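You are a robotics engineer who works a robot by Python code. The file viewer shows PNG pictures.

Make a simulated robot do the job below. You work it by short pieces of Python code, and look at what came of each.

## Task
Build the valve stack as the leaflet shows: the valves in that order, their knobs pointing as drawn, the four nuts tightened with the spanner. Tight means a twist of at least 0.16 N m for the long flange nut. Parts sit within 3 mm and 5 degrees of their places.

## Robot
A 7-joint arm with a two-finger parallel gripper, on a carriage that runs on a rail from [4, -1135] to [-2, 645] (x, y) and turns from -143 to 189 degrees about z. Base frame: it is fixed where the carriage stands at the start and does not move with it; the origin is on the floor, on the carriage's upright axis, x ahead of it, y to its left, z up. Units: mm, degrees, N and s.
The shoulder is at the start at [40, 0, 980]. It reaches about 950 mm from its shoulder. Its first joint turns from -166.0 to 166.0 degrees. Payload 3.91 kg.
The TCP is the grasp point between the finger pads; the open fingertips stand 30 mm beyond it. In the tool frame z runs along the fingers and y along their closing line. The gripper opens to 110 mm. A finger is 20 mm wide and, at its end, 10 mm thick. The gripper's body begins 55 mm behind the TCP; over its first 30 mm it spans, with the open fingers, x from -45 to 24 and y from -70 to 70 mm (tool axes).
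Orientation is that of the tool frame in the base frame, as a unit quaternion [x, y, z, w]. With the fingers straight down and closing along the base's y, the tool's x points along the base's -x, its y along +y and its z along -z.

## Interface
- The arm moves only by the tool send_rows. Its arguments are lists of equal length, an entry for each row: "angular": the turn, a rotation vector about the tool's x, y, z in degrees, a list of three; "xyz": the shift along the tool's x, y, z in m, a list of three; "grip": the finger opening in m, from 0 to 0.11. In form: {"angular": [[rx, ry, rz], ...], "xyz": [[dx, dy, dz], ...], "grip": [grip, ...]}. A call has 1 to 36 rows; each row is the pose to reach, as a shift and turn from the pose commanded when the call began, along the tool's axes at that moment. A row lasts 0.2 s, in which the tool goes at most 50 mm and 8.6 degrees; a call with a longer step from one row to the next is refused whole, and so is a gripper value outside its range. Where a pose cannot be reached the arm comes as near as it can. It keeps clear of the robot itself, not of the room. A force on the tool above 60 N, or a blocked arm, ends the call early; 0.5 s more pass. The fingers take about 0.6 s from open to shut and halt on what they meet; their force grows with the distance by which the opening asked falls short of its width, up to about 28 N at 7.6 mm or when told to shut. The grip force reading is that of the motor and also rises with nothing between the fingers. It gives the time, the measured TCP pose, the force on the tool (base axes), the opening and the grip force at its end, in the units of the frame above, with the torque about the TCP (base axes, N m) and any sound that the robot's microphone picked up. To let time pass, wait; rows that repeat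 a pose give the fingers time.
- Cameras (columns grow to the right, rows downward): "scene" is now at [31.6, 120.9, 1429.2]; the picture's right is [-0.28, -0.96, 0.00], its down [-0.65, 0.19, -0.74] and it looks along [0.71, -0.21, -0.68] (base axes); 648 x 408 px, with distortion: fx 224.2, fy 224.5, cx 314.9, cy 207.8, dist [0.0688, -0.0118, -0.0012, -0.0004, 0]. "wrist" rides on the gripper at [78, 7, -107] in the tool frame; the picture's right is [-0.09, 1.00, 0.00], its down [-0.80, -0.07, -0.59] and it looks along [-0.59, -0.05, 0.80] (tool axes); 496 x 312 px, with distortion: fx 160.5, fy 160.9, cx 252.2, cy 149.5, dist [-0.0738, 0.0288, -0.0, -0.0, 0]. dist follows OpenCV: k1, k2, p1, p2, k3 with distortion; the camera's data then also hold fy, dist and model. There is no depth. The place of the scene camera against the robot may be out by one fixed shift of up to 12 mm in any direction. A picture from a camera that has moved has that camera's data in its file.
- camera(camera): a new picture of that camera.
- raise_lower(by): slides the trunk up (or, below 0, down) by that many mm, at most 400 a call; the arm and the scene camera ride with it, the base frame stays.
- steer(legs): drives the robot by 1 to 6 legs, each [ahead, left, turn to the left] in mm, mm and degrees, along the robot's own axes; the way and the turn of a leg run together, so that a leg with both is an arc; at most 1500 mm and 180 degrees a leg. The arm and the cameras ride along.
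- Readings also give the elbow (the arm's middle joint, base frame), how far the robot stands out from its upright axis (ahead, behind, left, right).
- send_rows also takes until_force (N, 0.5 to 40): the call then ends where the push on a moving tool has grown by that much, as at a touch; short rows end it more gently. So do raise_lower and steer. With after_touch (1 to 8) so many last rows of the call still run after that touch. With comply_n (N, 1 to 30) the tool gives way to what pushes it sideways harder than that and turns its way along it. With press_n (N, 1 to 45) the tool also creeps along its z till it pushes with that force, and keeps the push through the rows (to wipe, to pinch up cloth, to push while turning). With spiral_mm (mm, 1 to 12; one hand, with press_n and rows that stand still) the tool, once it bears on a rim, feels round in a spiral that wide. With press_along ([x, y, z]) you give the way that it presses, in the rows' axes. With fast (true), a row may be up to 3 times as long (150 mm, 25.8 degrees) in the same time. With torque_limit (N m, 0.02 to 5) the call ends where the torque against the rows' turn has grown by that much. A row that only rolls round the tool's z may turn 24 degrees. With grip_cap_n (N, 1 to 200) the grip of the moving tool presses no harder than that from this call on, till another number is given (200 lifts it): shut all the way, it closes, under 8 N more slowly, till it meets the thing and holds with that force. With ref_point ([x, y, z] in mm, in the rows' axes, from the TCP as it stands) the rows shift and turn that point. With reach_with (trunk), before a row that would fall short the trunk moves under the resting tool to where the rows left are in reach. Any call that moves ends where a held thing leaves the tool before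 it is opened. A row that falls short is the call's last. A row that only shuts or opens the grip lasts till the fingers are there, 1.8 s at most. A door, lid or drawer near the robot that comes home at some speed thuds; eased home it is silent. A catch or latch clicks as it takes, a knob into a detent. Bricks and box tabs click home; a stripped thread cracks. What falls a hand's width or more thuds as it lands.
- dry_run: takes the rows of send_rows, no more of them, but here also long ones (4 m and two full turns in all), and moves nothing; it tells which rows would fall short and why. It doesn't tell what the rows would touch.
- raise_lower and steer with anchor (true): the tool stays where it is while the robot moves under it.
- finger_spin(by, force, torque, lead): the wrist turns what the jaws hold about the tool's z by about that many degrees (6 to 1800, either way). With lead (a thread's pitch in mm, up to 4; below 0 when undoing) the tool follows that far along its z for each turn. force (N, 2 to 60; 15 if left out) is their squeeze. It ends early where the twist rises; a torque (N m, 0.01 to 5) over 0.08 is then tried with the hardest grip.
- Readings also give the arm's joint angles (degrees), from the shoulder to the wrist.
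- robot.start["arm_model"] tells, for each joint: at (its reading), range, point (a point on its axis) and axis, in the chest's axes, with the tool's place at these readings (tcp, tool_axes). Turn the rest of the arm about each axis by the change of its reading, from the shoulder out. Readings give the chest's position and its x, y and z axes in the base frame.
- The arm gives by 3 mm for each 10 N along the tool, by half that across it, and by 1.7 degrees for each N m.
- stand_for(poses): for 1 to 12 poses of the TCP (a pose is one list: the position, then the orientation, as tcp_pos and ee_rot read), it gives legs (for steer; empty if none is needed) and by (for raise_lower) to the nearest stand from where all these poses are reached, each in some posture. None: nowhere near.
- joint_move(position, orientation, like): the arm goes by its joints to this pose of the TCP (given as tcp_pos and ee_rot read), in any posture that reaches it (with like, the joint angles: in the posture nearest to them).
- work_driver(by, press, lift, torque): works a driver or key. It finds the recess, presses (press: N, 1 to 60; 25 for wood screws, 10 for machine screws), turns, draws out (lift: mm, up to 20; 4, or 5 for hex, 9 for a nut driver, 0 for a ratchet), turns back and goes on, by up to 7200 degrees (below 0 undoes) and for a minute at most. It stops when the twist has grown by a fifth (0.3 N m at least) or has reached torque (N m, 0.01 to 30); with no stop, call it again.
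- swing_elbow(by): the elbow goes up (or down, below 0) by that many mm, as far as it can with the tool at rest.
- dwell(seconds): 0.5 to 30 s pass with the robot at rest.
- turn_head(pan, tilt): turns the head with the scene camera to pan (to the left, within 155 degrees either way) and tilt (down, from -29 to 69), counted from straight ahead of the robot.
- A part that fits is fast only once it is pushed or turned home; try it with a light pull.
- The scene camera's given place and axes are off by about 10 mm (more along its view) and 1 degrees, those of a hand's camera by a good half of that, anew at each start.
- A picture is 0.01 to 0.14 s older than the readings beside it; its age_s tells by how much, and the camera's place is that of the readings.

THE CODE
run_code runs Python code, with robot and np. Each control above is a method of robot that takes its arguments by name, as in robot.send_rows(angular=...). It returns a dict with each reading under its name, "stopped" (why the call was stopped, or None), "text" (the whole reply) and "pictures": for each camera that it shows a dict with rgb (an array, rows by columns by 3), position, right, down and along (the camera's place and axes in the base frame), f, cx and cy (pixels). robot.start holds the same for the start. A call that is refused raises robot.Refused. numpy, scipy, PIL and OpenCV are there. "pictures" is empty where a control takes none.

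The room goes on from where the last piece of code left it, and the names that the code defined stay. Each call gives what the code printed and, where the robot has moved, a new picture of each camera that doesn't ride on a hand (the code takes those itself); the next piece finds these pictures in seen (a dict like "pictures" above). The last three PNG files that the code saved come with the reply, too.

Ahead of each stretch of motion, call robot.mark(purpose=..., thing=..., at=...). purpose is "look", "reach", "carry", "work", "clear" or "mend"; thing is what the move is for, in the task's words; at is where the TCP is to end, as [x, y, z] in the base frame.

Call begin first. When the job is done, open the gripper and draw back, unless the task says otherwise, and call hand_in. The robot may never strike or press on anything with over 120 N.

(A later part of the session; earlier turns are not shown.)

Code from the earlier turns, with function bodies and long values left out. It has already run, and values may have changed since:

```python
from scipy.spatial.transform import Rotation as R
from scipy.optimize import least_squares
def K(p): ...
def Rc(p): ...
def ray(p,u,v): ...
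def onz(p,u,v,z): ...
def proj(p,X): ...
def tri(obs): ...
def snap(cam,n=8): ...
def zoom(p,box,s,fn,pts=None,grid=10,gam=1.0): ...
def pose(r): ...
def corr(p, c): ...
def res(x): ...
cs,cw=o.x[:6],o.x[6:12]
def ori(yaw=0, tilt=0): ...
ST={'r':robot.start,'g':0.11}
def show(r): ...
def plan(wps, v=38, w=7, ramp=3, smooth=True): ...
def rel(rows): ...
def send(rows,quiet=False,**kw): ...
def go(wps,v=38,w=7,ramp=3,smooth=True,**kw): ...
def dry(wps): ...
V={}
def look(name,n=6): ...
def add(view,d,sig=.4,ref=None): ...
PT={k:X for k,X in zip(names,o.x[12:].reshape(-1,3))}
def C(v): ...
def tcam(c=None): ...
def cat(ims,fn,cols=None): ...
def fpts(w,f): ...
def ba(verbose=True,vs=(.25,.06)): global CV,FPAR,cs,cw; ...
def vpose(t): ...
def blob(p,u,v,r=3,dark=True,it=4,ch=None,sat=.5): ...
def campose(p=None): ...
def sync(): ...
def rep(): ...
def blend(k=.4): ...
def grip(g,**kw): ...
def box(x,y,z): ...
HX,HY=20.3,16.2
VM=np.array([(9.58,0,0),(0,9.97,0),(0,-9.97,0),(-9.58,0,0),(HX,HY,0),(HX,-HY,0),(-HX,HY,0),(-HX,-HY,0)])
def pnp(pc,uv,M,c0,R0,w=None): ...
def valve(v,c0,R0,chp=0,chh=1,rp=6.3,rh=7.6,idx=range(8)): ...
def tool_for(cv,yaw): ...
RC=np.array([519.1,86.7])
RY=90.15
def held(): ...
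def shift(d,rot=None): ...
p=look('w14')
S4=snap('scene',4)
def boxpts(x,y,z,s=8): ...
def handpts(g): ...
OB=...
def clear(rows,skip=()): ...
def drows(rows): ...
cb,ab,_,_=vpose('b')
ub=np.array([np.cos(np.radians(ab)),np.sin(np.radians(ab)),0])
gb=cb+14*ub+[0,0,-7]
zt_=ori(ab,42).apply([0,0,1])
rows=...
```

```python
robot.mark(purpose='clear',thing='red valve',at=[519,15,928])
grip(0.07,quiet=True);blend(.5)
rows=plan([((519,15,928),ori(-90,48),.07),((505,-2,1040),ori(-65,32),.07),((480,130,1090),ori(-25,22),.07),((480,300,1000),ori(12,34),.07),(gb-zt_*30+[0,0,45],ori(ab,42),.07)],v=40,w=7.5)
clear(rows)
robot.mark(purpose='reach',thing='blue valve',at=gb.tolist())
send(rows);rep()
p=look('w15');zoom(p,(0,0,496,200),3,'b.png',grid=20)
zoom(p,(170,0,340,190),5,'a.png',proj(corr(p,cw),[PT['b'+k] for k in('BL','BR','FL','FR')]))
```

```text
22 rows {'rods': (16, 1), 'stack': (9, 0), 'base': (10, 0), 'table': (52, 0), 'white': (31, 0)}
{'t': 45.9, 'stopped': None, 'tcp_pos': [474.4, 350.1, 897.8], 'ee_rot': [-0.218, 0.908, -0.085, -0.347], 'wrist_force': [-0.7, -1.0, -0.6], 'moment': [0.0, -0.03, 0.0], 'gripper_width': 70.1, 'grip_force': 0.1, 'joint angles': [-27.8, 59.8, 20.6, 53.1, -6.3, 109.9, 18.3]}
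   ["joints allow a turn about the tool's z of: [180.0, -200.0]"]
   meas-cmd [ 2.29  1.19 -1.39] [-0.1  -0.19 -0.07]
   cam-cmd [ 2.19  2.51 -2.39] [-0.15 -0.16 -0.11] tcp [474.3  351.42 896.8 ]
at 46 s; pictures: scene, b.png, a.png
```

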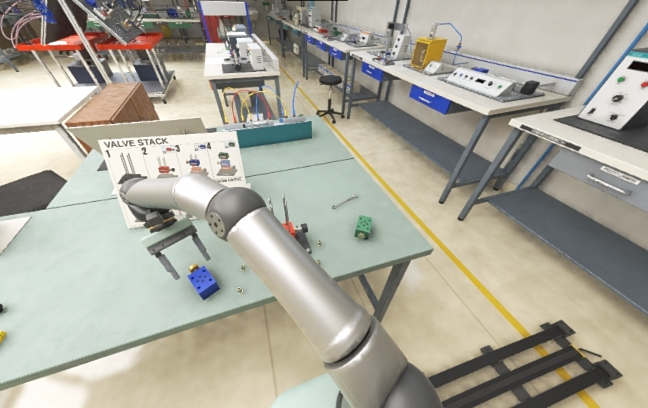

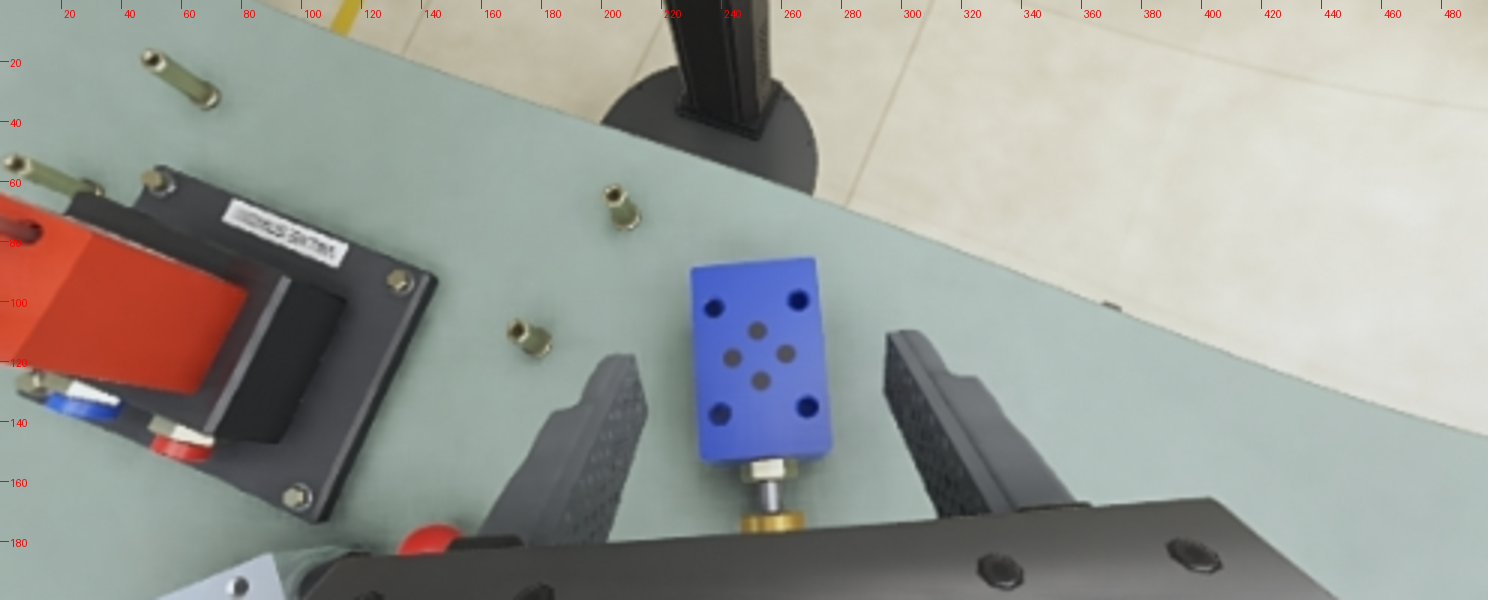

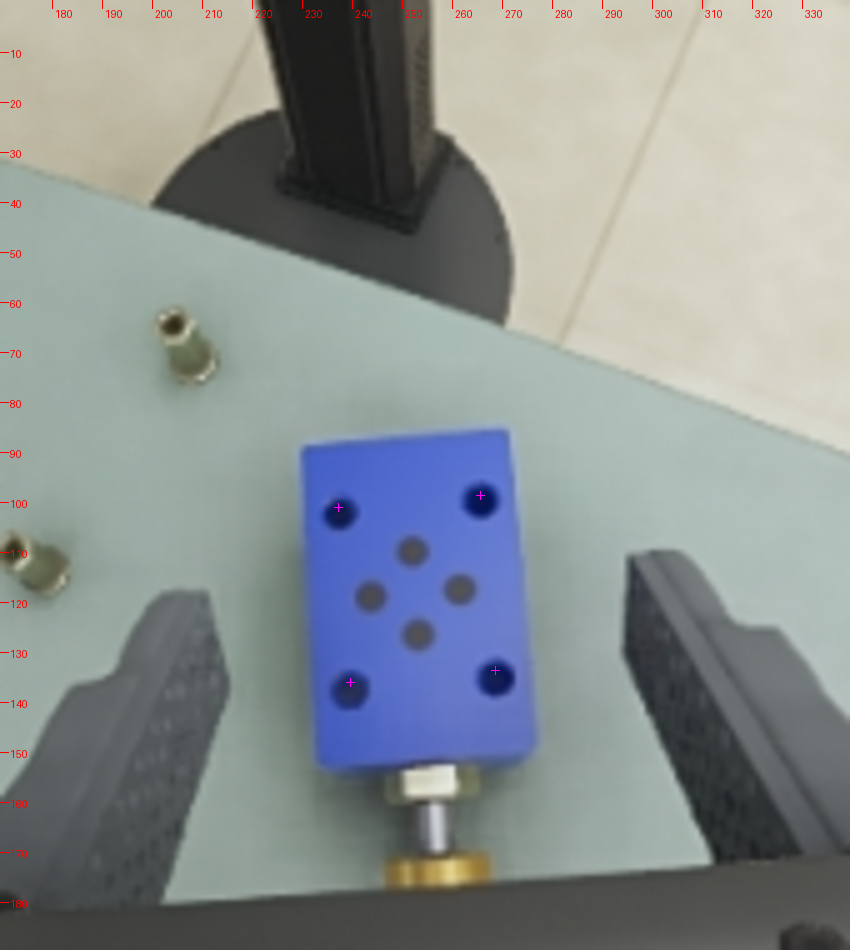

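```python
add('w15',{'n1':(204.2,64.3),'n2':(172.2,109.5),'n3':(50,19.5)},.5)
c1,R1,_=valve('w15',cb+[1,.5,0],R.from_euler('z',ab+180,degrees=True),chp=2,chh=2,rp=4.3,rh=5)
ab=R1.as_euler('xyz',degrees=True)[2]+180;c1[2]=839.3
ub=np.array([np.cos(np.radians(ab)),np.sin(np.radians(ab)),0]);gb=c1+13*ub+[0,0,-5]
blend(.6)
go([(gb+[4,2,20],ori(ab,42),None),(gb,ori(ab,42),.064)],v=16,ramp=3);rep()
p=look('w16');c1,R1,_=valve('w16',c1,R1,chp=2,chh=2,rp=6.5,rh=7.8)
zoom(p,(170,40,340,190),5,'a.png')
```

```text
w15 centre [443.14 333.94 838.89] euler [  -1.24    0.14 -153.11] rms 0.16 in tool [-12.14  -1.2   66.95] [  1.16  42.06 178.06]
{'t': 47.6, 'stopped': None, 'tcp_pos': [454.6, 339.5, 832.0], 'ee_rot': [-0.219, 0.907, -0.087, -0.349], 'wrist_force': [-0.3, -0.4, 1.1], 'moment': [0.05, 0.0, -0.01], 'gripper_width': 64.0, 'grip_force': 0.0, 'joint angles': [-26.9, 60.7, 20.0, 62.9, -6.6, 99.7, 18.0]}
   ["joints allow a turn about the tool's z of: [190.0, -220.0]"]
   meas-cmd [-0.13 -0.32 -2.3 ] [-0.33  0.01  0.37]
   cam-cmd [ 0.77  0.65 -4.29] [-0.43  0.16  0.21] tcp [455.5  340.47 830.01]
w16 centre [443.89 334.25 838.14] euler [  -0.97    0.17 -153.06] rms 0.22 in tool [15.21 -0.3   2.86] [  1.02  42.5  178.26]
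at 48 s; pictures: scene, a.png
```

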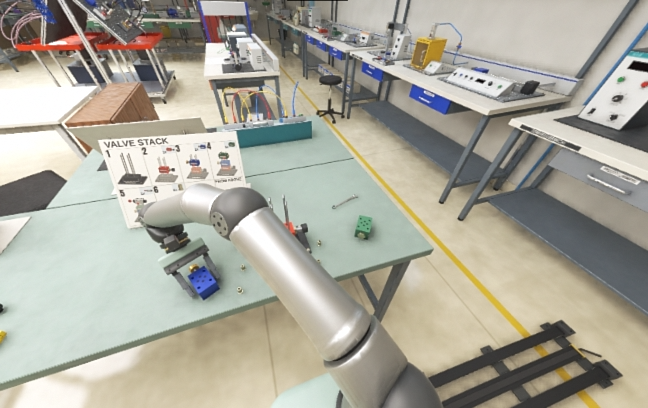

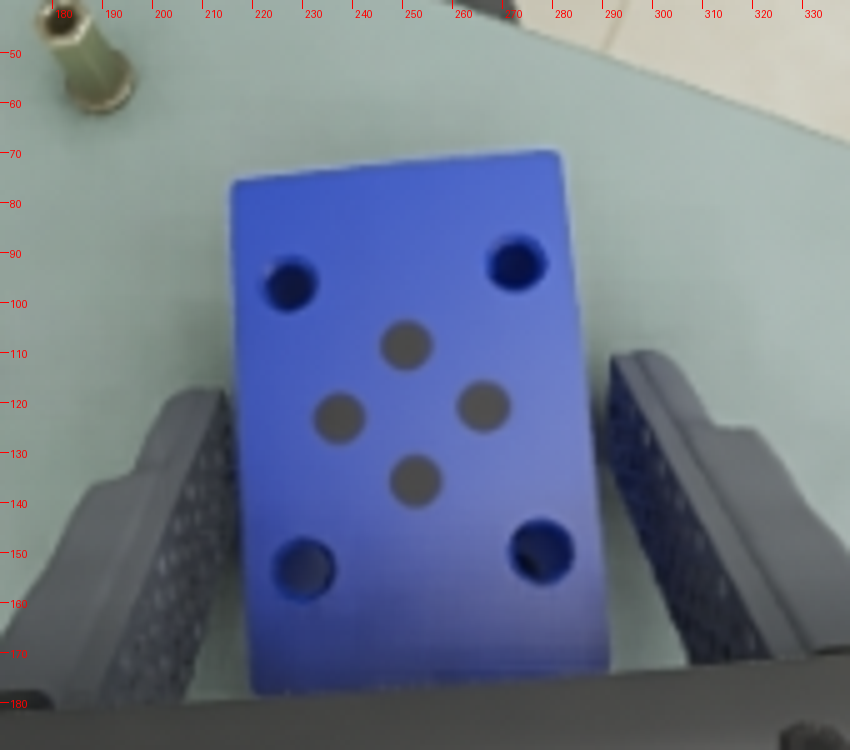

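```python
blend(.6)
grip(0.0);look('w16g');c1,R1,uv1=valve('w16g',c1,R1,chp=2,chh=2,rp=6.5,rh=7.8)
pp,qq=campose(V['w16g'])
# level from the table; yaw square to the pads
yw=np.degrees(np.arctan2(*(np.cross(qq.apply([0,1,0]),[0,0,1])[[1,0]])));print(yw,R1.as_euler('xyz',degrees=True)[2])
HV=dict(c=qq.inv().apply(c1-pp),R=qq.inv()*R.from_euler('z',R1.as_euler('xyz',degrees=True)[2],degrees=True))
robot.mark(purpose='carry',thing='blue valve',at=tool_for((*RC,920),RY-180)[0].tolist())
go([shift([0,0,14])],v=5,ramp=2);rep()
p=look('w17');c2,R2,uv2=valve('w17',c1+[0,0,14],R1,chp=2,chh=2,rp=6.5,rh=7.8);print((uv2-uv1).T)
```

```text
{'t': 48.6, 'stopped': None, 'tcp_pos': [454.8, 339.2, 832.3], 'ee_rot': [-0.218, 0.908, -0.083, -0.348], 'wrist_force': [-0.8, -0.7, 1.5], 'moment': [0.06, -0.09, -0.04], 'gripper_width': 47.9, 'grip_force': 28.3, 'joint angles': [-26.7, 60.5, 20.0, 63.2, -6.5, 99.2, 17.8]}
   ['mean force: [-0.1, -0.33, 0.65]', "joints allow a turn about the tool's z of: [190.0, -220.0]"]
   meas-cmd [-0.39 -1.01  0.57] [ 0.34 -0.13 -0.03]
w16g centre [443.87 333.77 840.15] euler [  -0.62    2.28 -153.01] rms 0.28 in tool [15.86  0.31  1.26] [  0.7   44.23 179.05]
26.950693094937233 -153.00750570571097
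{'t': 49.9, 'stopped': None, 'tcp_pos': [453.3, 340.6, 845.4], 'ee_rot': [-0.218, 0.908, -0.083, -0.347], 'wrist_force': [-0.1, 0.0, -4.5], 'moment': [0.07, -0.06, 0.0], 'gripper_width': 47.9, 'grip_force': 27.9, 'joint angles': [-26.7, 59.1, 20.2, 63.5, -6.2, 100.2, 17.9]}
   ["joints allow a turn about the tool's z of: [190.0, -220.0]"]
   meas-cmd [-1.89  0.39 -0.33] [ 0.37 -0.24 -0.02]
   cam-cmd [-0.36 -1.04 -0.28] [ 0.39 -0.22  0.01] tcp [454.83 339.17 845.44]
w17 centre [443.57 333.85 855.89] euler [  -0.36    3.64 -152.71] rms 0.33 in tool [16.24  0.38  0.52] [  0.59  45.46 179.55]
[[-0.01  0.01 -0.02  0.01 -0.07  0.01 -0.12  0.64]
 [ 0.    0.01  0.   -0.01  0.1   0.03  0.16  0.09]]
at 50 s; pictures: scene
```

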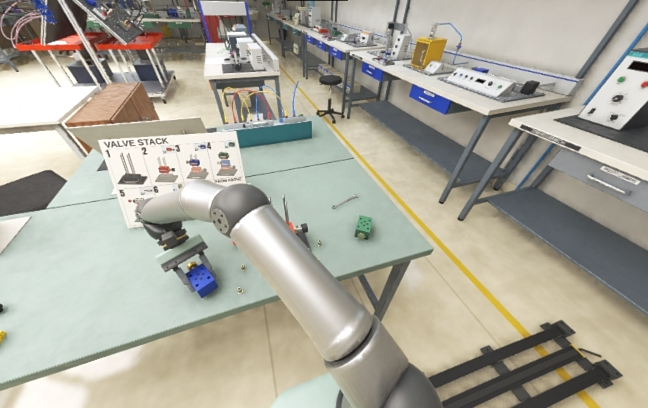

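```python
def valve4(v,c0,yaw,uv,M,w=None):
    pc=corr(V[v],cw);w=np.ones(len(M)) if w is None else np.array(w)
    f=lambda x:((proj(pc,x[:3]+R.from_euler('z',x[3],degrees=True).apply(M))-uv)*w[:,None]).ravel()
    o=least_squares(f,[*c0,yaw]);print(v,o.x,'res',o.fun);return o.x[:3],o.x[3]
c1,y1=valve4('w16g',c1,-153,uv1,VM,[1,1,1,1,.4,.4,.2,.2])
pp,qq=campose(V['w16g'])
HV=dict(c=qq.inv().apply(c1-pp),R=qq.inv()*R.from_euler('z',y1,degrees=True));print(HV['c'])
blend(.5)
rows=plan([(*tool_for((444,322,940),-143),None),(*tool_for((448,240,1045),-113),None),(*tool_for((458,135,1068),RY-180),None)],v=21,w=5,ramp=5)
clear(rows);drows(rows)
send(rows);rep();held()
p=look('w18');pc=corr(p,cw)
print(np.array([blob(p,*x,r=6.5,ch=2) for x in uv1[:4]])-uv1[:4])
zoom(p,(130,20,330,180),7,'a.png',proj(pc,[PT[k+j] for k in('tip',) for j in('FL','FR','BL','BR')]))
```

```text
w16g [ 443.49  333.41  838.78 -153.07] res [ 0.08  0.1   0.02  0.02  0.    0.1   0.04 -0.03 -0.2  -0.18 -0.06 -0.16 -0.02 -0.16 -0.2  -0.17]
[15.32  0.17  2.62]
21 rows {'rods': (46, 20), 'table': (20, 0), 'white': (59, 0)}
every row is in reach
{'t': 54.6, 'stopped': None, 'tcp_pos': [456.9, 147.4, 1061.0], 'ee_rot': [0.663, -0.659, 0.252, 0.251], 'wrist_force': [-0.3, 0.1, -4.7], 'moment': [0.05, 0.02, -0.02], 'gripper_width': 47.9, 'grip_force': 28.0, 'joint angles': [-11.8, 21.0, 28.9, 95.2, -40.2, 97.1, -42.5]}
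   ["joints allow a turn about the tool's z of: [220.0, -140.0]"]
   meas-cmd [-1.24 -0.74  1.29] [0.29 0.1  0.16]
   cam-cmd [-1.72 -0.49  1.9 ] [0.27 0.18 0.21] tcp [ 456.42  147.65 1061.6 ]
   held top [ 456.35  134.47 1069.84] bottom [ 456.23  134.65 1029.84] euler [ -0.18   0.27 -89.64]
[[0.07 0.07]
 [0.11 0.08]
 [0.02 0.05]
 [0.08 0.04]]
at 55 s; pictures: scene, a.png
```

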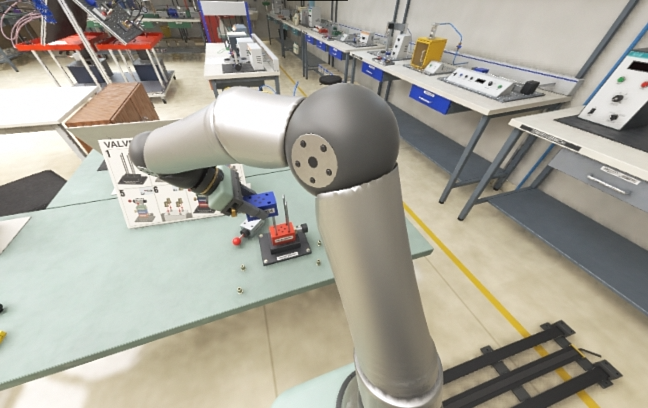

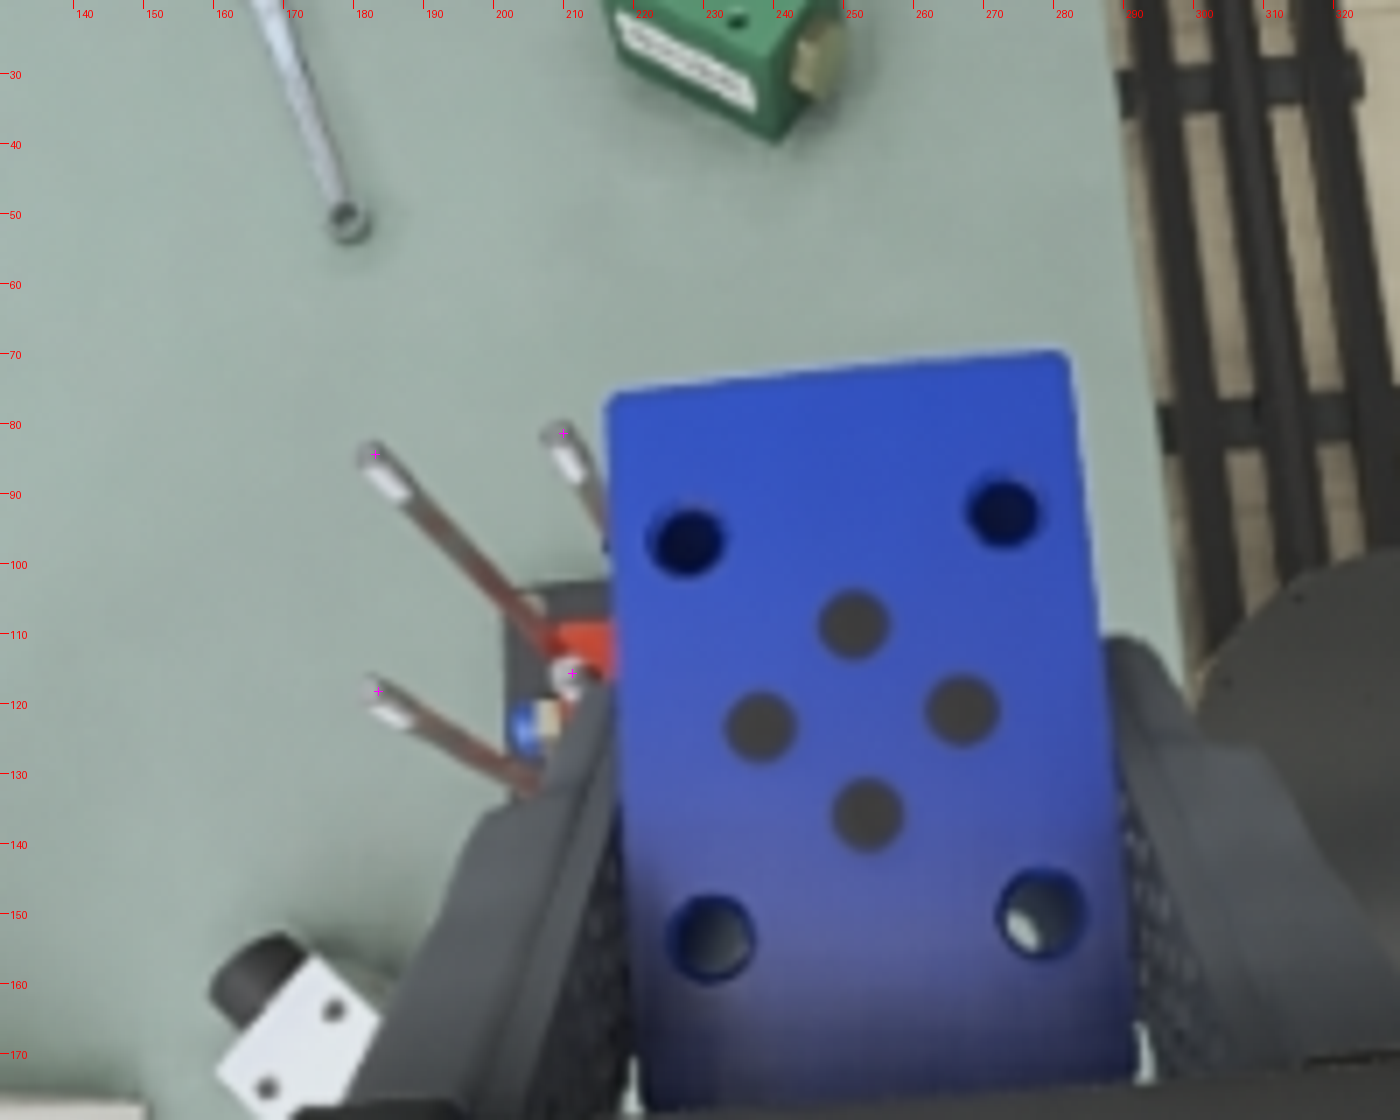

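```python
add('w18',{'tipBR':(182.6,84.6),'tipFR':(209.3,81.7),'tipBL':(183.0,118.2)},.35)
Tv=np.array([onz(pc,*x,1007.8) for x in[(182.6,84.6),(209.3,81.7),(183.0,118.2)]]);RC=(Tv-[(HY,-HX,0),(-HY,-HX,0),(HY,HX,0)]).mean(0)[:2];print(Tv,RC)
blend(.6)
go([(*tool_for((505,97,1064),RY-180),None),(*tool_for((*RC,1057),RY-180),None)],v=16,ramp=3,quiet=True);rep()
c,e,b=held();dx=RC-b[:2]
er=np.degrees((R.from_euler('z',RY-180,degrees=True)*e.inv()).as_rotvec())*.6
go([shift([*(dx*.8),-4],er),shift([*(dx*.8),-54],er)],v=4,ramp=1,smooth=False,until_force=7);rep();held()
p=look('w19');zoom(p,(190,50,320,180),7,'a.png',gam=.8)
```

```text
[[ 536.07   66.64 1007.8 ]
 [ 504.36   66.48 1007.8 ]
 [ 535.87  106.79 1007.8 ]] [520.04  86.74]
   cam-cmd [-1.12 -0.77 -1.21] [ 0.13 -0.33  0.04] tcp [ 519.05   99.11 1047.5 ]
   held top [ 518.88   85.95 1055.76] bottom [ 519.11   86.04 1015.76] euler [  0.33   0.13 -89.81]
{'t': 60.0, 'stopped': None, 'tcp_pos': [519.6, 100.9, 995.3], 'ee_rot': [0.66, -0.659, 0.256, 0.254], 'wrist_force': [-0.2, -4.2, -2.6], 'moment': [0.04, 0.03, 0.09], 'gripper_width': 47.9, 'grip_force': 28.1, 'joint angles': [-6.8, 29.4, 26.7, 94.0, -47.0, 89.3, -43.1]}
   ["joints allow a turn about the tool's z of: [230.0, -140.0]"]
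   meas-cmd [-1.32  0.47  0.59] [-0.25 -0.26 -0.02]
   cam-cmd [-0.48  1.02 -0.53] [-0.25 -0.31  0.05] tcp [520.44 101.45 994.18]
   held top [ 520.29   88.36 1002.55] bottom [520.36  88.13 962.55] euler [  0.11  -0.33 -89.82]
at 60 s; pictures: scene, a.png
```

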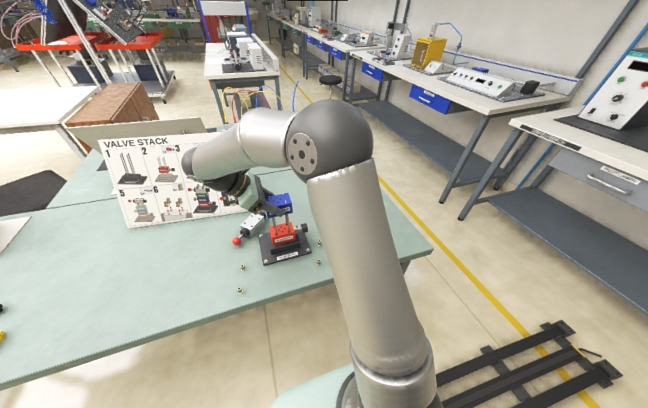

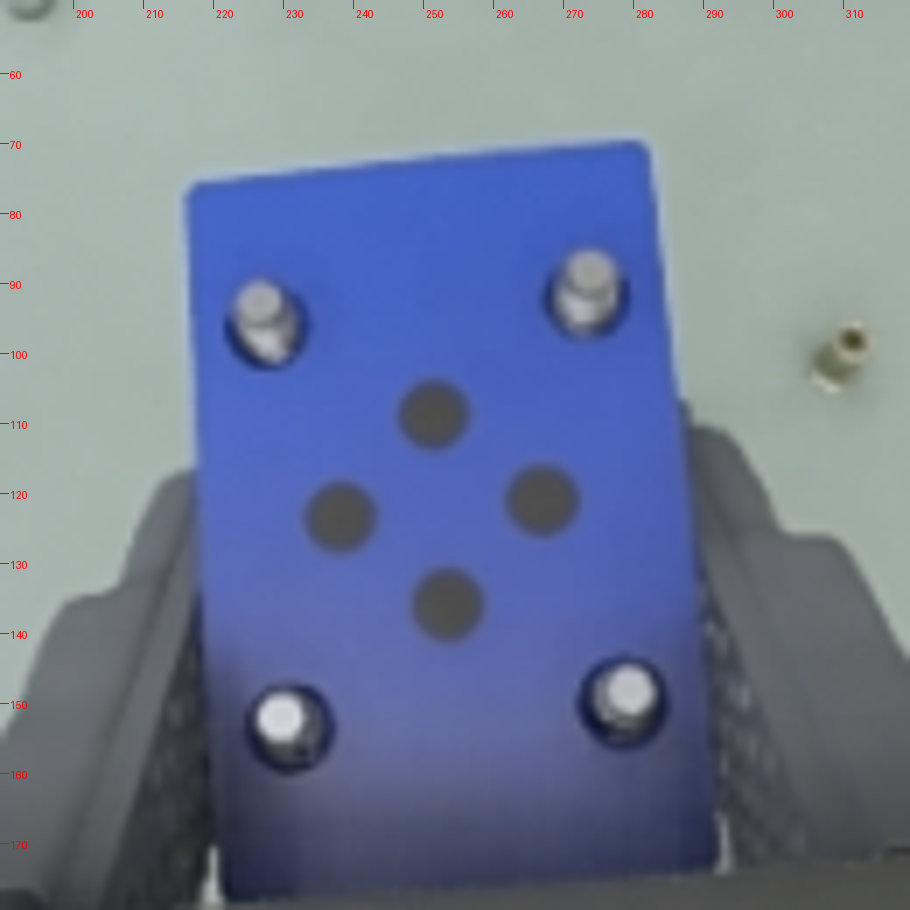

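```python
go([shift([0,-1.1,-6]),shift([0,-1.3,-85])],v=5,ramp=1,smooth=False,until_force=12);rep();held()
p=look('w20');zoom(p,(0,0,496,200),3,'a.png',gam=.8)
S4=snap('scene',4);zoom(S4,(220,170,330,270),9,'b.png')
```

```text
{'t': 63.9, 'stopped': None, 'tcp_pos': [519.5, 98.5, 910.5], 'ee_rot': [0.661, -0.659, 0.255, 0.253], 'wrist_force': [0.9, 1.6, 1.3], 'moment': [0.2, 0.08, 0.01], 'gripper_width': 47.9, 'grip_force': 28.2, 'joint angles': [-8.1, 35.6, 24.7, 98.6, -49.6, 81.6, -35.9]}
   ["joints allow a turn about the tool's z of: [300.0, -150.0]"]
   meas-cmd [-1.42 -0.63  0.79] [-0.07 -0.23  0.06]
   cam-cmd [-1.28 -0.16  1.12] [-0.02 -0.31  0.01] tcp [519.64  98.97 910.83]
   held top [519.48  85.84 919.14] bottom [519.56  85.77 879.14] euler [  0.11  -0.1  -89.86]
at 64 s; pictures: scene, a.png, b.png
```

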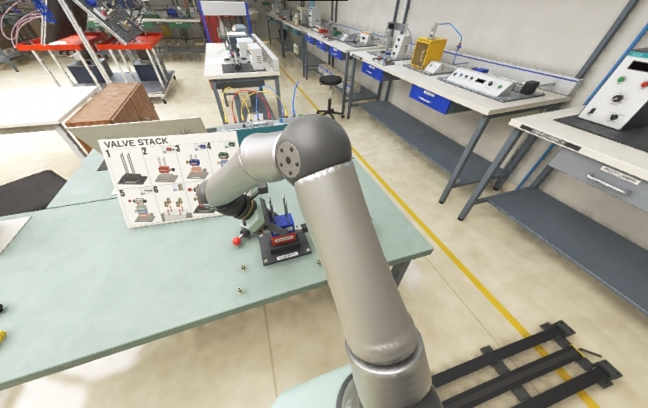

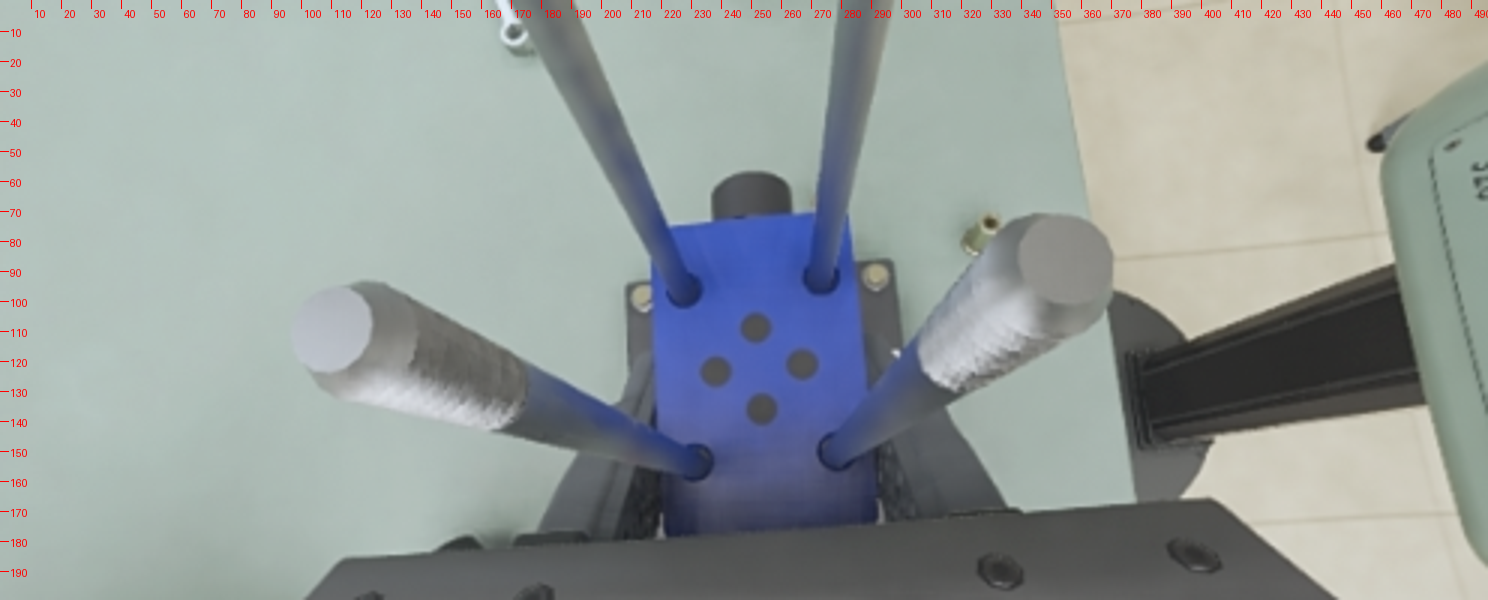

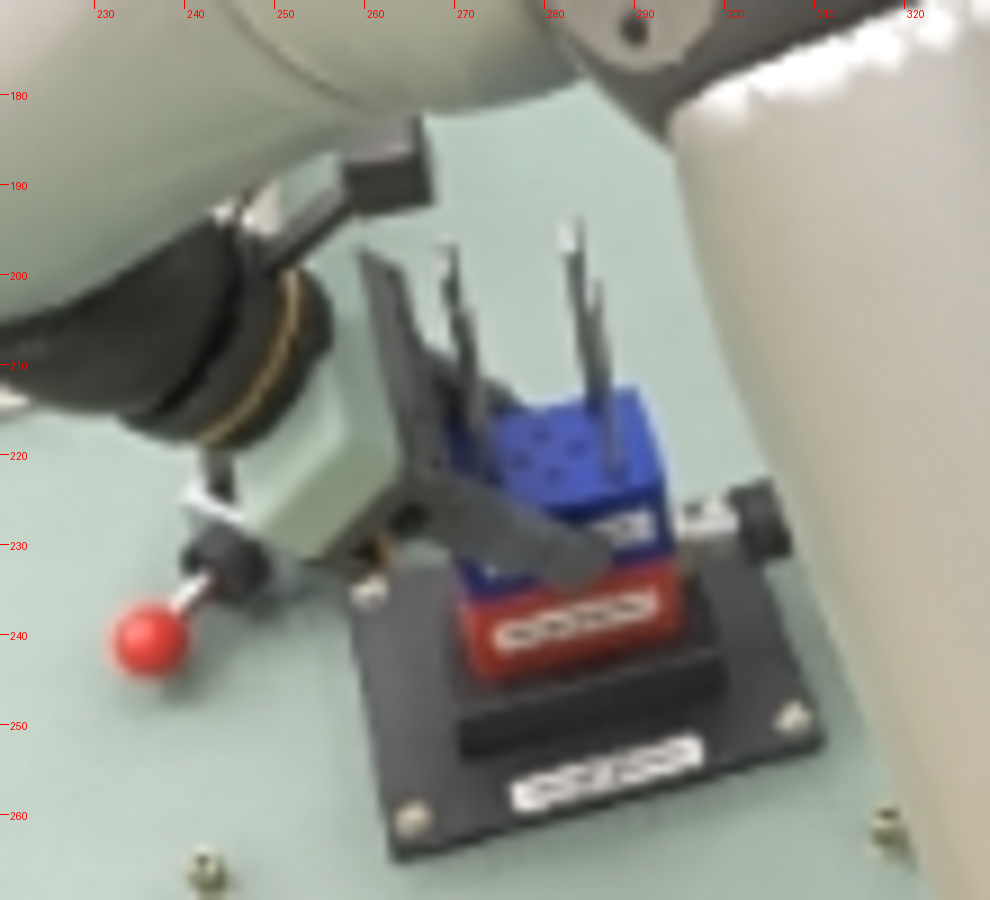

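```python
OB['stack']=((494,544),(0,165),(840,920));del OB['green']
cg,ag,_,_=vpose('g');print(vpose('g'))
robot.mark(purpose='clear',thing='blue valve',at=[519,145,965])
grip(0.07,quiet=True);blend(.5)
rows=plan([((519,148,968),ori(90,41),.07),((500,140,1070),ori(62,28),.07),((475,0,1085),ori(15,10),.07),((482,-165,1010),ori(-25,2),.07),(cg+[0,0,75],ori(ag,0),.07)],v=40,w=7.5)
clear(rows);drows(rows)
robot.mark(purpose='reach',thing='green valve',at=(cg+[0,0,6]).tolist())
send(rows);rep()
p=look('w21');zoom(p,(0,0,496,200),3,'b.png',grid=20)
zoom(p,(190,20,320,170),7,'a.png',proj(corr(p,cw),[PT['g'+k] for k in('BL','BR','FL','FR')]))
```

```text
(array([ 495.49, -200.39,  839.95]), np.float64(-36.011915980784295), np.float64(40.3447163235828), np.float64(32.18596508514154))
24 rows {'rods': (7, 4), 'stack': (9, 0), 'base': (46, 0), 'white': (49, 0)}
every row is in reach
{'t': 70.2, 'stopped': None, 'tcp_pos': [495.3, -198.3, 913.5], 'ee_rot': [0.311, 0.95, -0.001, 0.0], 'wrist_force': [-0.7, -0.8, -0.3], 'moment': [0.02, 0.0, -0.02], 'gripper_width': 70.1, 'grip_force': 0.0, 'joint angles': [24.2, 24.2, 0.9, 104.0, -0.6, 51.8, 13.3]}
   ["joints allow a turn about the tool's z of: [210.0, -230.0]"]
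   meas-cmd [-0.19  2.09 -1.45] [-0.11  0.04 -0.24]
   cam-cmd [ 0.58  2.94 -2.31] [-0.1   0.05 -0.23] tcp [ 496.07 -197.45  912.64]
at 70 s; pictures: scene, b.png, a.png
```

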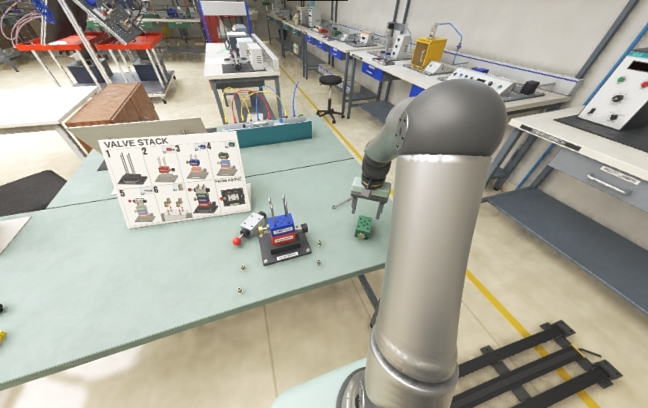

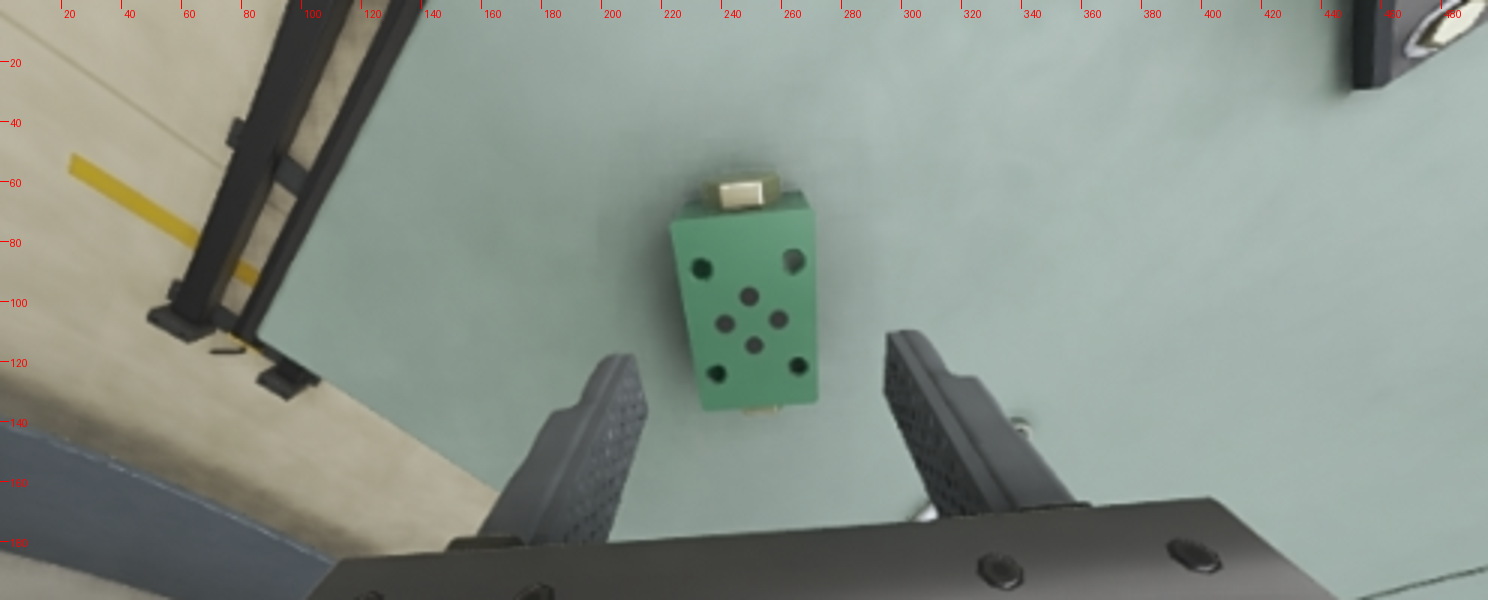

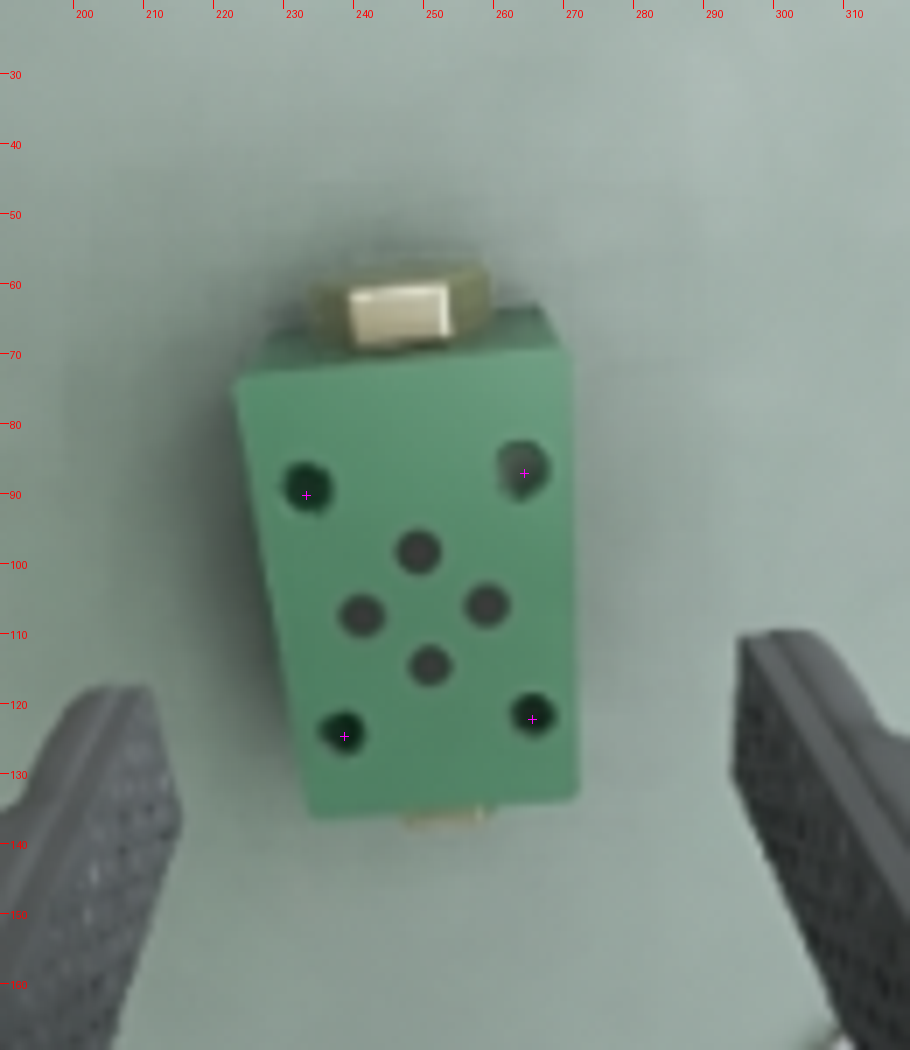

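```python
c1,R1,uv=valve('w21',cg,R.from_euler('z',ag+180,degrees=True),chp=1,chh=1,rp=4.3,rh=5)
c1,y1=valve4('w21',c1,ag+180,uv,VM,[1,1,1,1,.5,.5,.5,.5]);c1[2]=839.5
blend(.7)
go([(c1+[0,0,9],ori(y1-180),.064)],v=18,ramp=3);rep()
look('w22');c1,R1,uv=valve('w22',c1,R1,chp=1,chh=1,rp=6.3,rh=7.2)
```

```text
w21 centre [ 495.34 -200.61  838.25] euler [  0.52   0.4  143.62] rms 0.20 in tool [-1.25 -2.83 74.39] [  -0.14    0.38 -179.59]
w21 [ 495.3  -200.75  838.42  143.72] res [ 0.12 -0.14  0.1  -0.06  0.08 -0.09  0.02  0.03 -0.22  0.23 -0.14  0.13 -0.15 -0.   -0.12  0.18]
{'t': 72.1, 'stopped': None, 'tcp_pos': [494.3, -204.9, 851.2], 'ee_rot': [0.311, 0.95, -0.001, 0.0], 'wrist_force': [-0.3, -0.2, -0.9], 'moment': [-0.01, 0.01, 0.02], 'gripper_width': 64.4, 'grip_force': 0.0, 'joint angles': [24.7, 30.0, 0.5, 106.5, -0.5, 43.6, 12.2]}
   ["joints allow a turn about the tool's z of: [210.0, -230.0]"]
   meas-cmd [-1.   -4.15  2.7 ] [-0.11  0.04  0.03]
   cam-cmd [-1.65 -4.54  0.9 ] [-0.02  0.02  0.05] tcp [ 493.65 -205.28  849.4 ]
w22 centre [ 494.87 -200.42  838.87] euler [ -0.09   0.21 143.54] rms 0.33 in tool [ 1.89  4.65 10.53] [ -0.22   0.21 179.88]
at 72 s; pictures: scene
```

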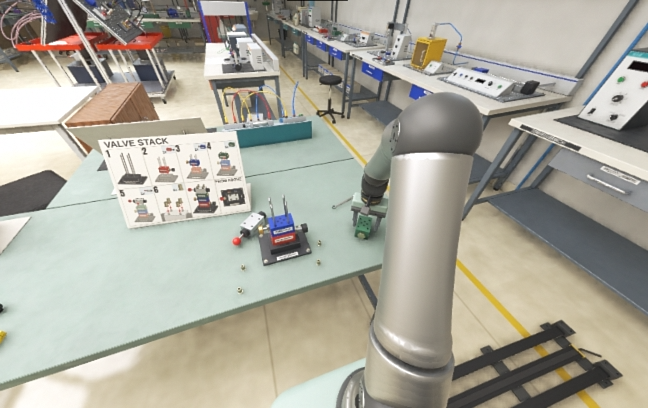

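```python
rep()
pp,qq=campose();d=c1+[0,0,7]-pp;print(d)
go([shift(d)],v=3,ramp=1);rep()
look('w22');c1,R1,uv=valve('w22',c1,R1,chp=1,chh=1,rp=6.3,rh=7.2)
```

```text
cam-cmd [-1.65 -4.54  0.9 ] [-0.02  0.02  0.05] tcp [ 493.65 -205.28  849.4 ]
[ 1.22  4.86 -3.53]
{'t': 73.0, 'stopped': None, 'tcp_pos': [495.9, -198.5, 847.8], 'ee_rot': [0.311, 0.95, -0.001, 0.0], 'wrist_force': [-0.3, 0.6, -0.4], 'moment': [-0.01, 0.02, 0.03], 'gripper_width': 64.4, 'grip_force': 0.1, 'joint angles': [24.0, 30.1, 0.5, 106.8, -0.5, 43.2, 13.1]}
   ["joints allow a turn about the tool's z of: [210.0, -230.0]"]
   meas-cmd [-0.62 -2.61  2.83] [-0.11  0.04  0.03]
   cam-cmd [ 0.02 -3.37  3.01] [-0.02  0.03  0.07] tcp [ 496.54 -199.25  847.98]
w22 centre [ 496.18 -200.99  838.96] euler [  0.09   0.64 143.78] rms 0.31 in tool [-0.74 -1.61  9.02] [  -0.01    0.65 -179.95]
at 73 s; pictures: scene
```

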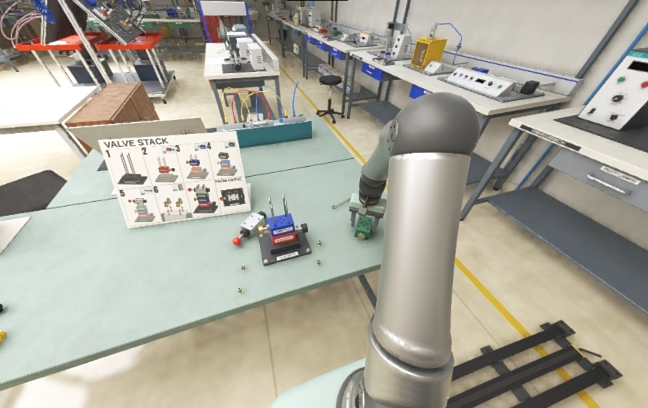

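```python
grip(0.0);rep();look('w22g');c1,R1,uv1=valve('w22g',c1,R1,chp=1,chh=1,rp=6.3,rh=7.2)
c1,y1=valve4('w22g',c1,143.7,uv1,VM,[1,1,1,1,.3,.3,.3,.3])
pp,qq=campose(V['w22g'])
HV=dict(c=qq.inv().apply(c1-pp),R=qq.inv()*R.from_euler('z',y1,degrees=True));print(HV['c'])
blend(.8)
robot.mark(purpose='carry',thing='green valve',at=tool_for((*RC,959),RY)[0].tolist())
def hold(rows,n=2): return rows+[rows[-1]]*n
rows=plan([(*tool_for((497,-195,900),140),None),(*tool_for((508,-110,1035),112),None),(*tool_for((519,10,1062),RY),None)],v=21,w=5,ramp=5)
clear(rows)
send(hold(rows));rep();held()
p=look('w23');pc=corr(p,cw)
print(np.array([blob(p,*x,r=6.3,ch=1) for x in uv1[:4]])-uv1[:4])
zoom(p,(170,0,330,180),6,'a.png',proj(pc,[PT[k+j] for k in('tip',) for j in('FL','FR','BL','BR')]))
```

```text
{'t': 74.0, 'stopped': None, 'tcp_pos': [495.5, -198.8, 847.9], 'ee_rot': [0.311, 0.951, 0.001, 0.001], 'wrist_force': [-0.2, -0.6, -0.2], 'moment': [-0.03, -0.12, 0.0], 'gripper_width': 48.0, 'grip_force': 28.5, 'joint angles': [24.2, 30.0, 0.7, 106.8, -0.3, 43.1, 12.8]}
   ['mean force: [-0.25, -0.44, 0.22]', "joints allow a turn about the tool's z of: [210.0, -230.0]"]
   meas-cmd [-1.02 -2.91  2.93] [ 0.07 -0.14  0.06]
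   cam-cmd [-0.84 -3.79  2.92] [ 0.16 -0.12  0.03] tcp [ 495.68 -199.68  847.88]
w22g centre [ 496.31 -199.6   839.43] euler [ -0.01  -0.   143.7 ] rms 0.32 in tool [-0.46  0.4   8.46] [  -0.05   -0.01 -179.82]
w22g [ 496.11 -199.68  840.    143.67] res [ 0.1  -0.15  0.16 -0.1  -0.18 -0.09  0.1   0.15 -0.26  0.15 -0.07  0.18 -0.16  0.17 -0.1   0.2 ]
[-0.34  0.23  7.89]
21 rows {'rods': (53, 20), 'table': (20, 0)}
{'t': 78.9, 'stopped': None, 'tcp_pos': [518.7, 11.7, 1069.8], 'ee_rot': [0.707, 0.707, -0.001, 0.003], 'wrist_force': [-0.1, -0.1, -3.9], 'moment': [-0.03, 0.01, -0.02], 'gripper_width': 48.0, 'grip_force': 27.9, 'joint angles': [-2.2, 12.9, -0.7, 93.7, -0.1, 73.2, 91.4]}
   ['mean force: [-0.34, 0.13, -4.14]', "joints allow a turn about the tool's z of: [80.0, -270.0]"]
   meas-cmd [-0.05  1.36 -0.08] [-0.32  0.03 -0.23]
   cam-cmd [-0.93  1.14  0.05] [-0.32  0.14 -0.15] tcp [ 517.81   11.49 1069.94]
   held top [ 518.05   11.1  1062.05] bottom [ 517.95   10.88 1022.05] euler [ 0.14  0.32 90.  ]
[[ 0.05  0.02]
 [-0.1   0.14]
 [-0.23  0.04]
 [ 0.01  0.12]]
at 79 s; pictures: scene, a.png
```

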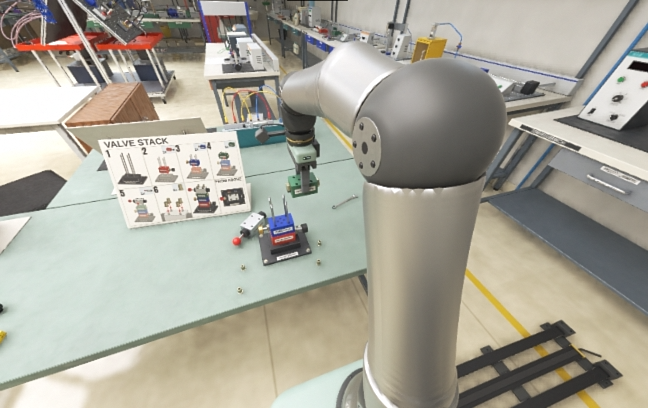

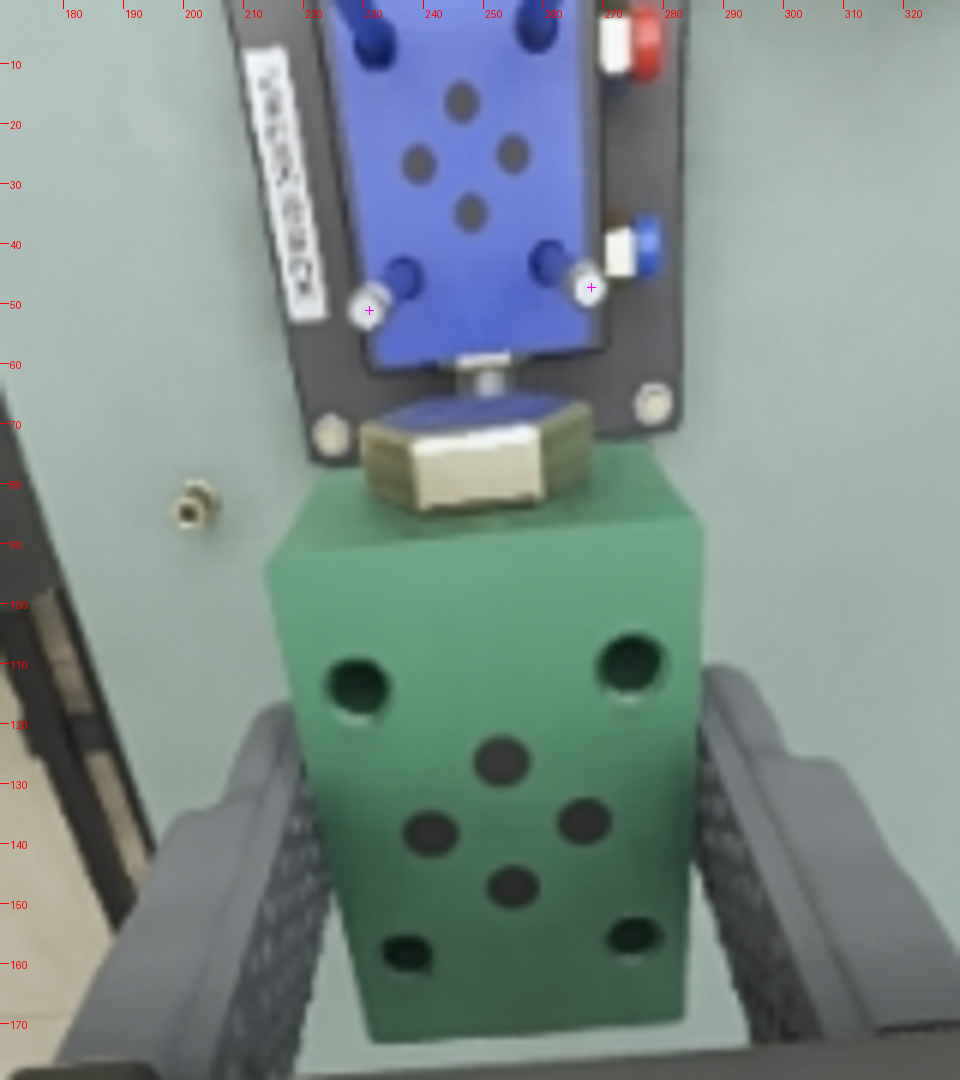

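```python
add('w23',{'tipFR':(230.7,51.2),'tipBR':(267.5,47.4)},.3)
add('w23',{'n4':(200.8,84.5)},.4)
Tv=np.array([onz(pc,*x,1007.8) for x in[(230.7,51.2),(267.5,47.4)]]);RC=(Tv-[(-HY,-HX,0),(HY,-HX,0)]).mean(0)[:2];print(Tv,RC)
HV['c']=np.array([-.6,.25,8.3]);RC=(RC+[519.5,86.7])/2
blend(.6)
go([(*tool_for((RC[0],70,1060),RY),None),(*tool_for((*RC,1056),RY),None)],v=16,ramp=3,quiet=True);rep()
c,e,b=held();dx=RC-b[:2]
er=np.degrees((R.from_euler('z',RY,degrees=True)*e.inv()).as_rotvec())*.6
go([shift([*(dx*.7),-4],er),shift([*(dx*.7),-54],er)],v=4,ramp=1,smooth=False,until_force=7);rep();held()
p=look('w24');zoom(p,(190,50,320,180),7,'a.png',gam=.8)
```

```text
[[ 503.12   66.32 1007.8 ]
 [ 534.9    66.47 1007.8 ]] [519.01  86.7 ]
   cam-cmd [ 1.87  1.49 -0.65] [-0.26  0.02 -0.14] tcp [ 520.84   88.79 1063.65]
   held top [ 521.12   88.15 1055.35] bottom [ 521.1    87.97 1015.35] euler [ 0.02  0.26 90.01]
{'t': 82.5, 'stopped': "stopped in row 5: the force on the tool changed by as much as was asked; the commanded pose now lies on the row's line, as far along as the tool got", 'tcp_pos': [517.8, 87.2, 1055.6], 'ee_rot': [0.705, 0.71, 0.004, 0.003], 'wrist_force': [1.0, 0.5, -1.8], 'moment': [0.03, -0.05, 0.01], 'gripper_width': 48.0, 'grip_force': 28.5, 'joint angles': [-8.6, 14.3, 2.1, 94.3, -0.5, 70.8, 100.4]}
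   ["joints allow a turn about the tool's z of: [70.0, -320.0]", "stopped in row 5: the force on the tool changed by as much as was asked; the commanded pose now lies on the row's line, as far along as the tool got"]
   meas-cmd [0. 0. 0.] [0. 0. 0.]
   cam-cmd [-0.08 -0.9  -1.33] [ 0.04  0.04 -0.09] tcp [ 517.72   86.3  1054.27]
   held top [ 518.05   85.72 1045.98] bottom [ 518.29   85.8  1005.98] euler [-0.34 -0.13 90.24]
at 82 s; pictures: scene, a.png
```

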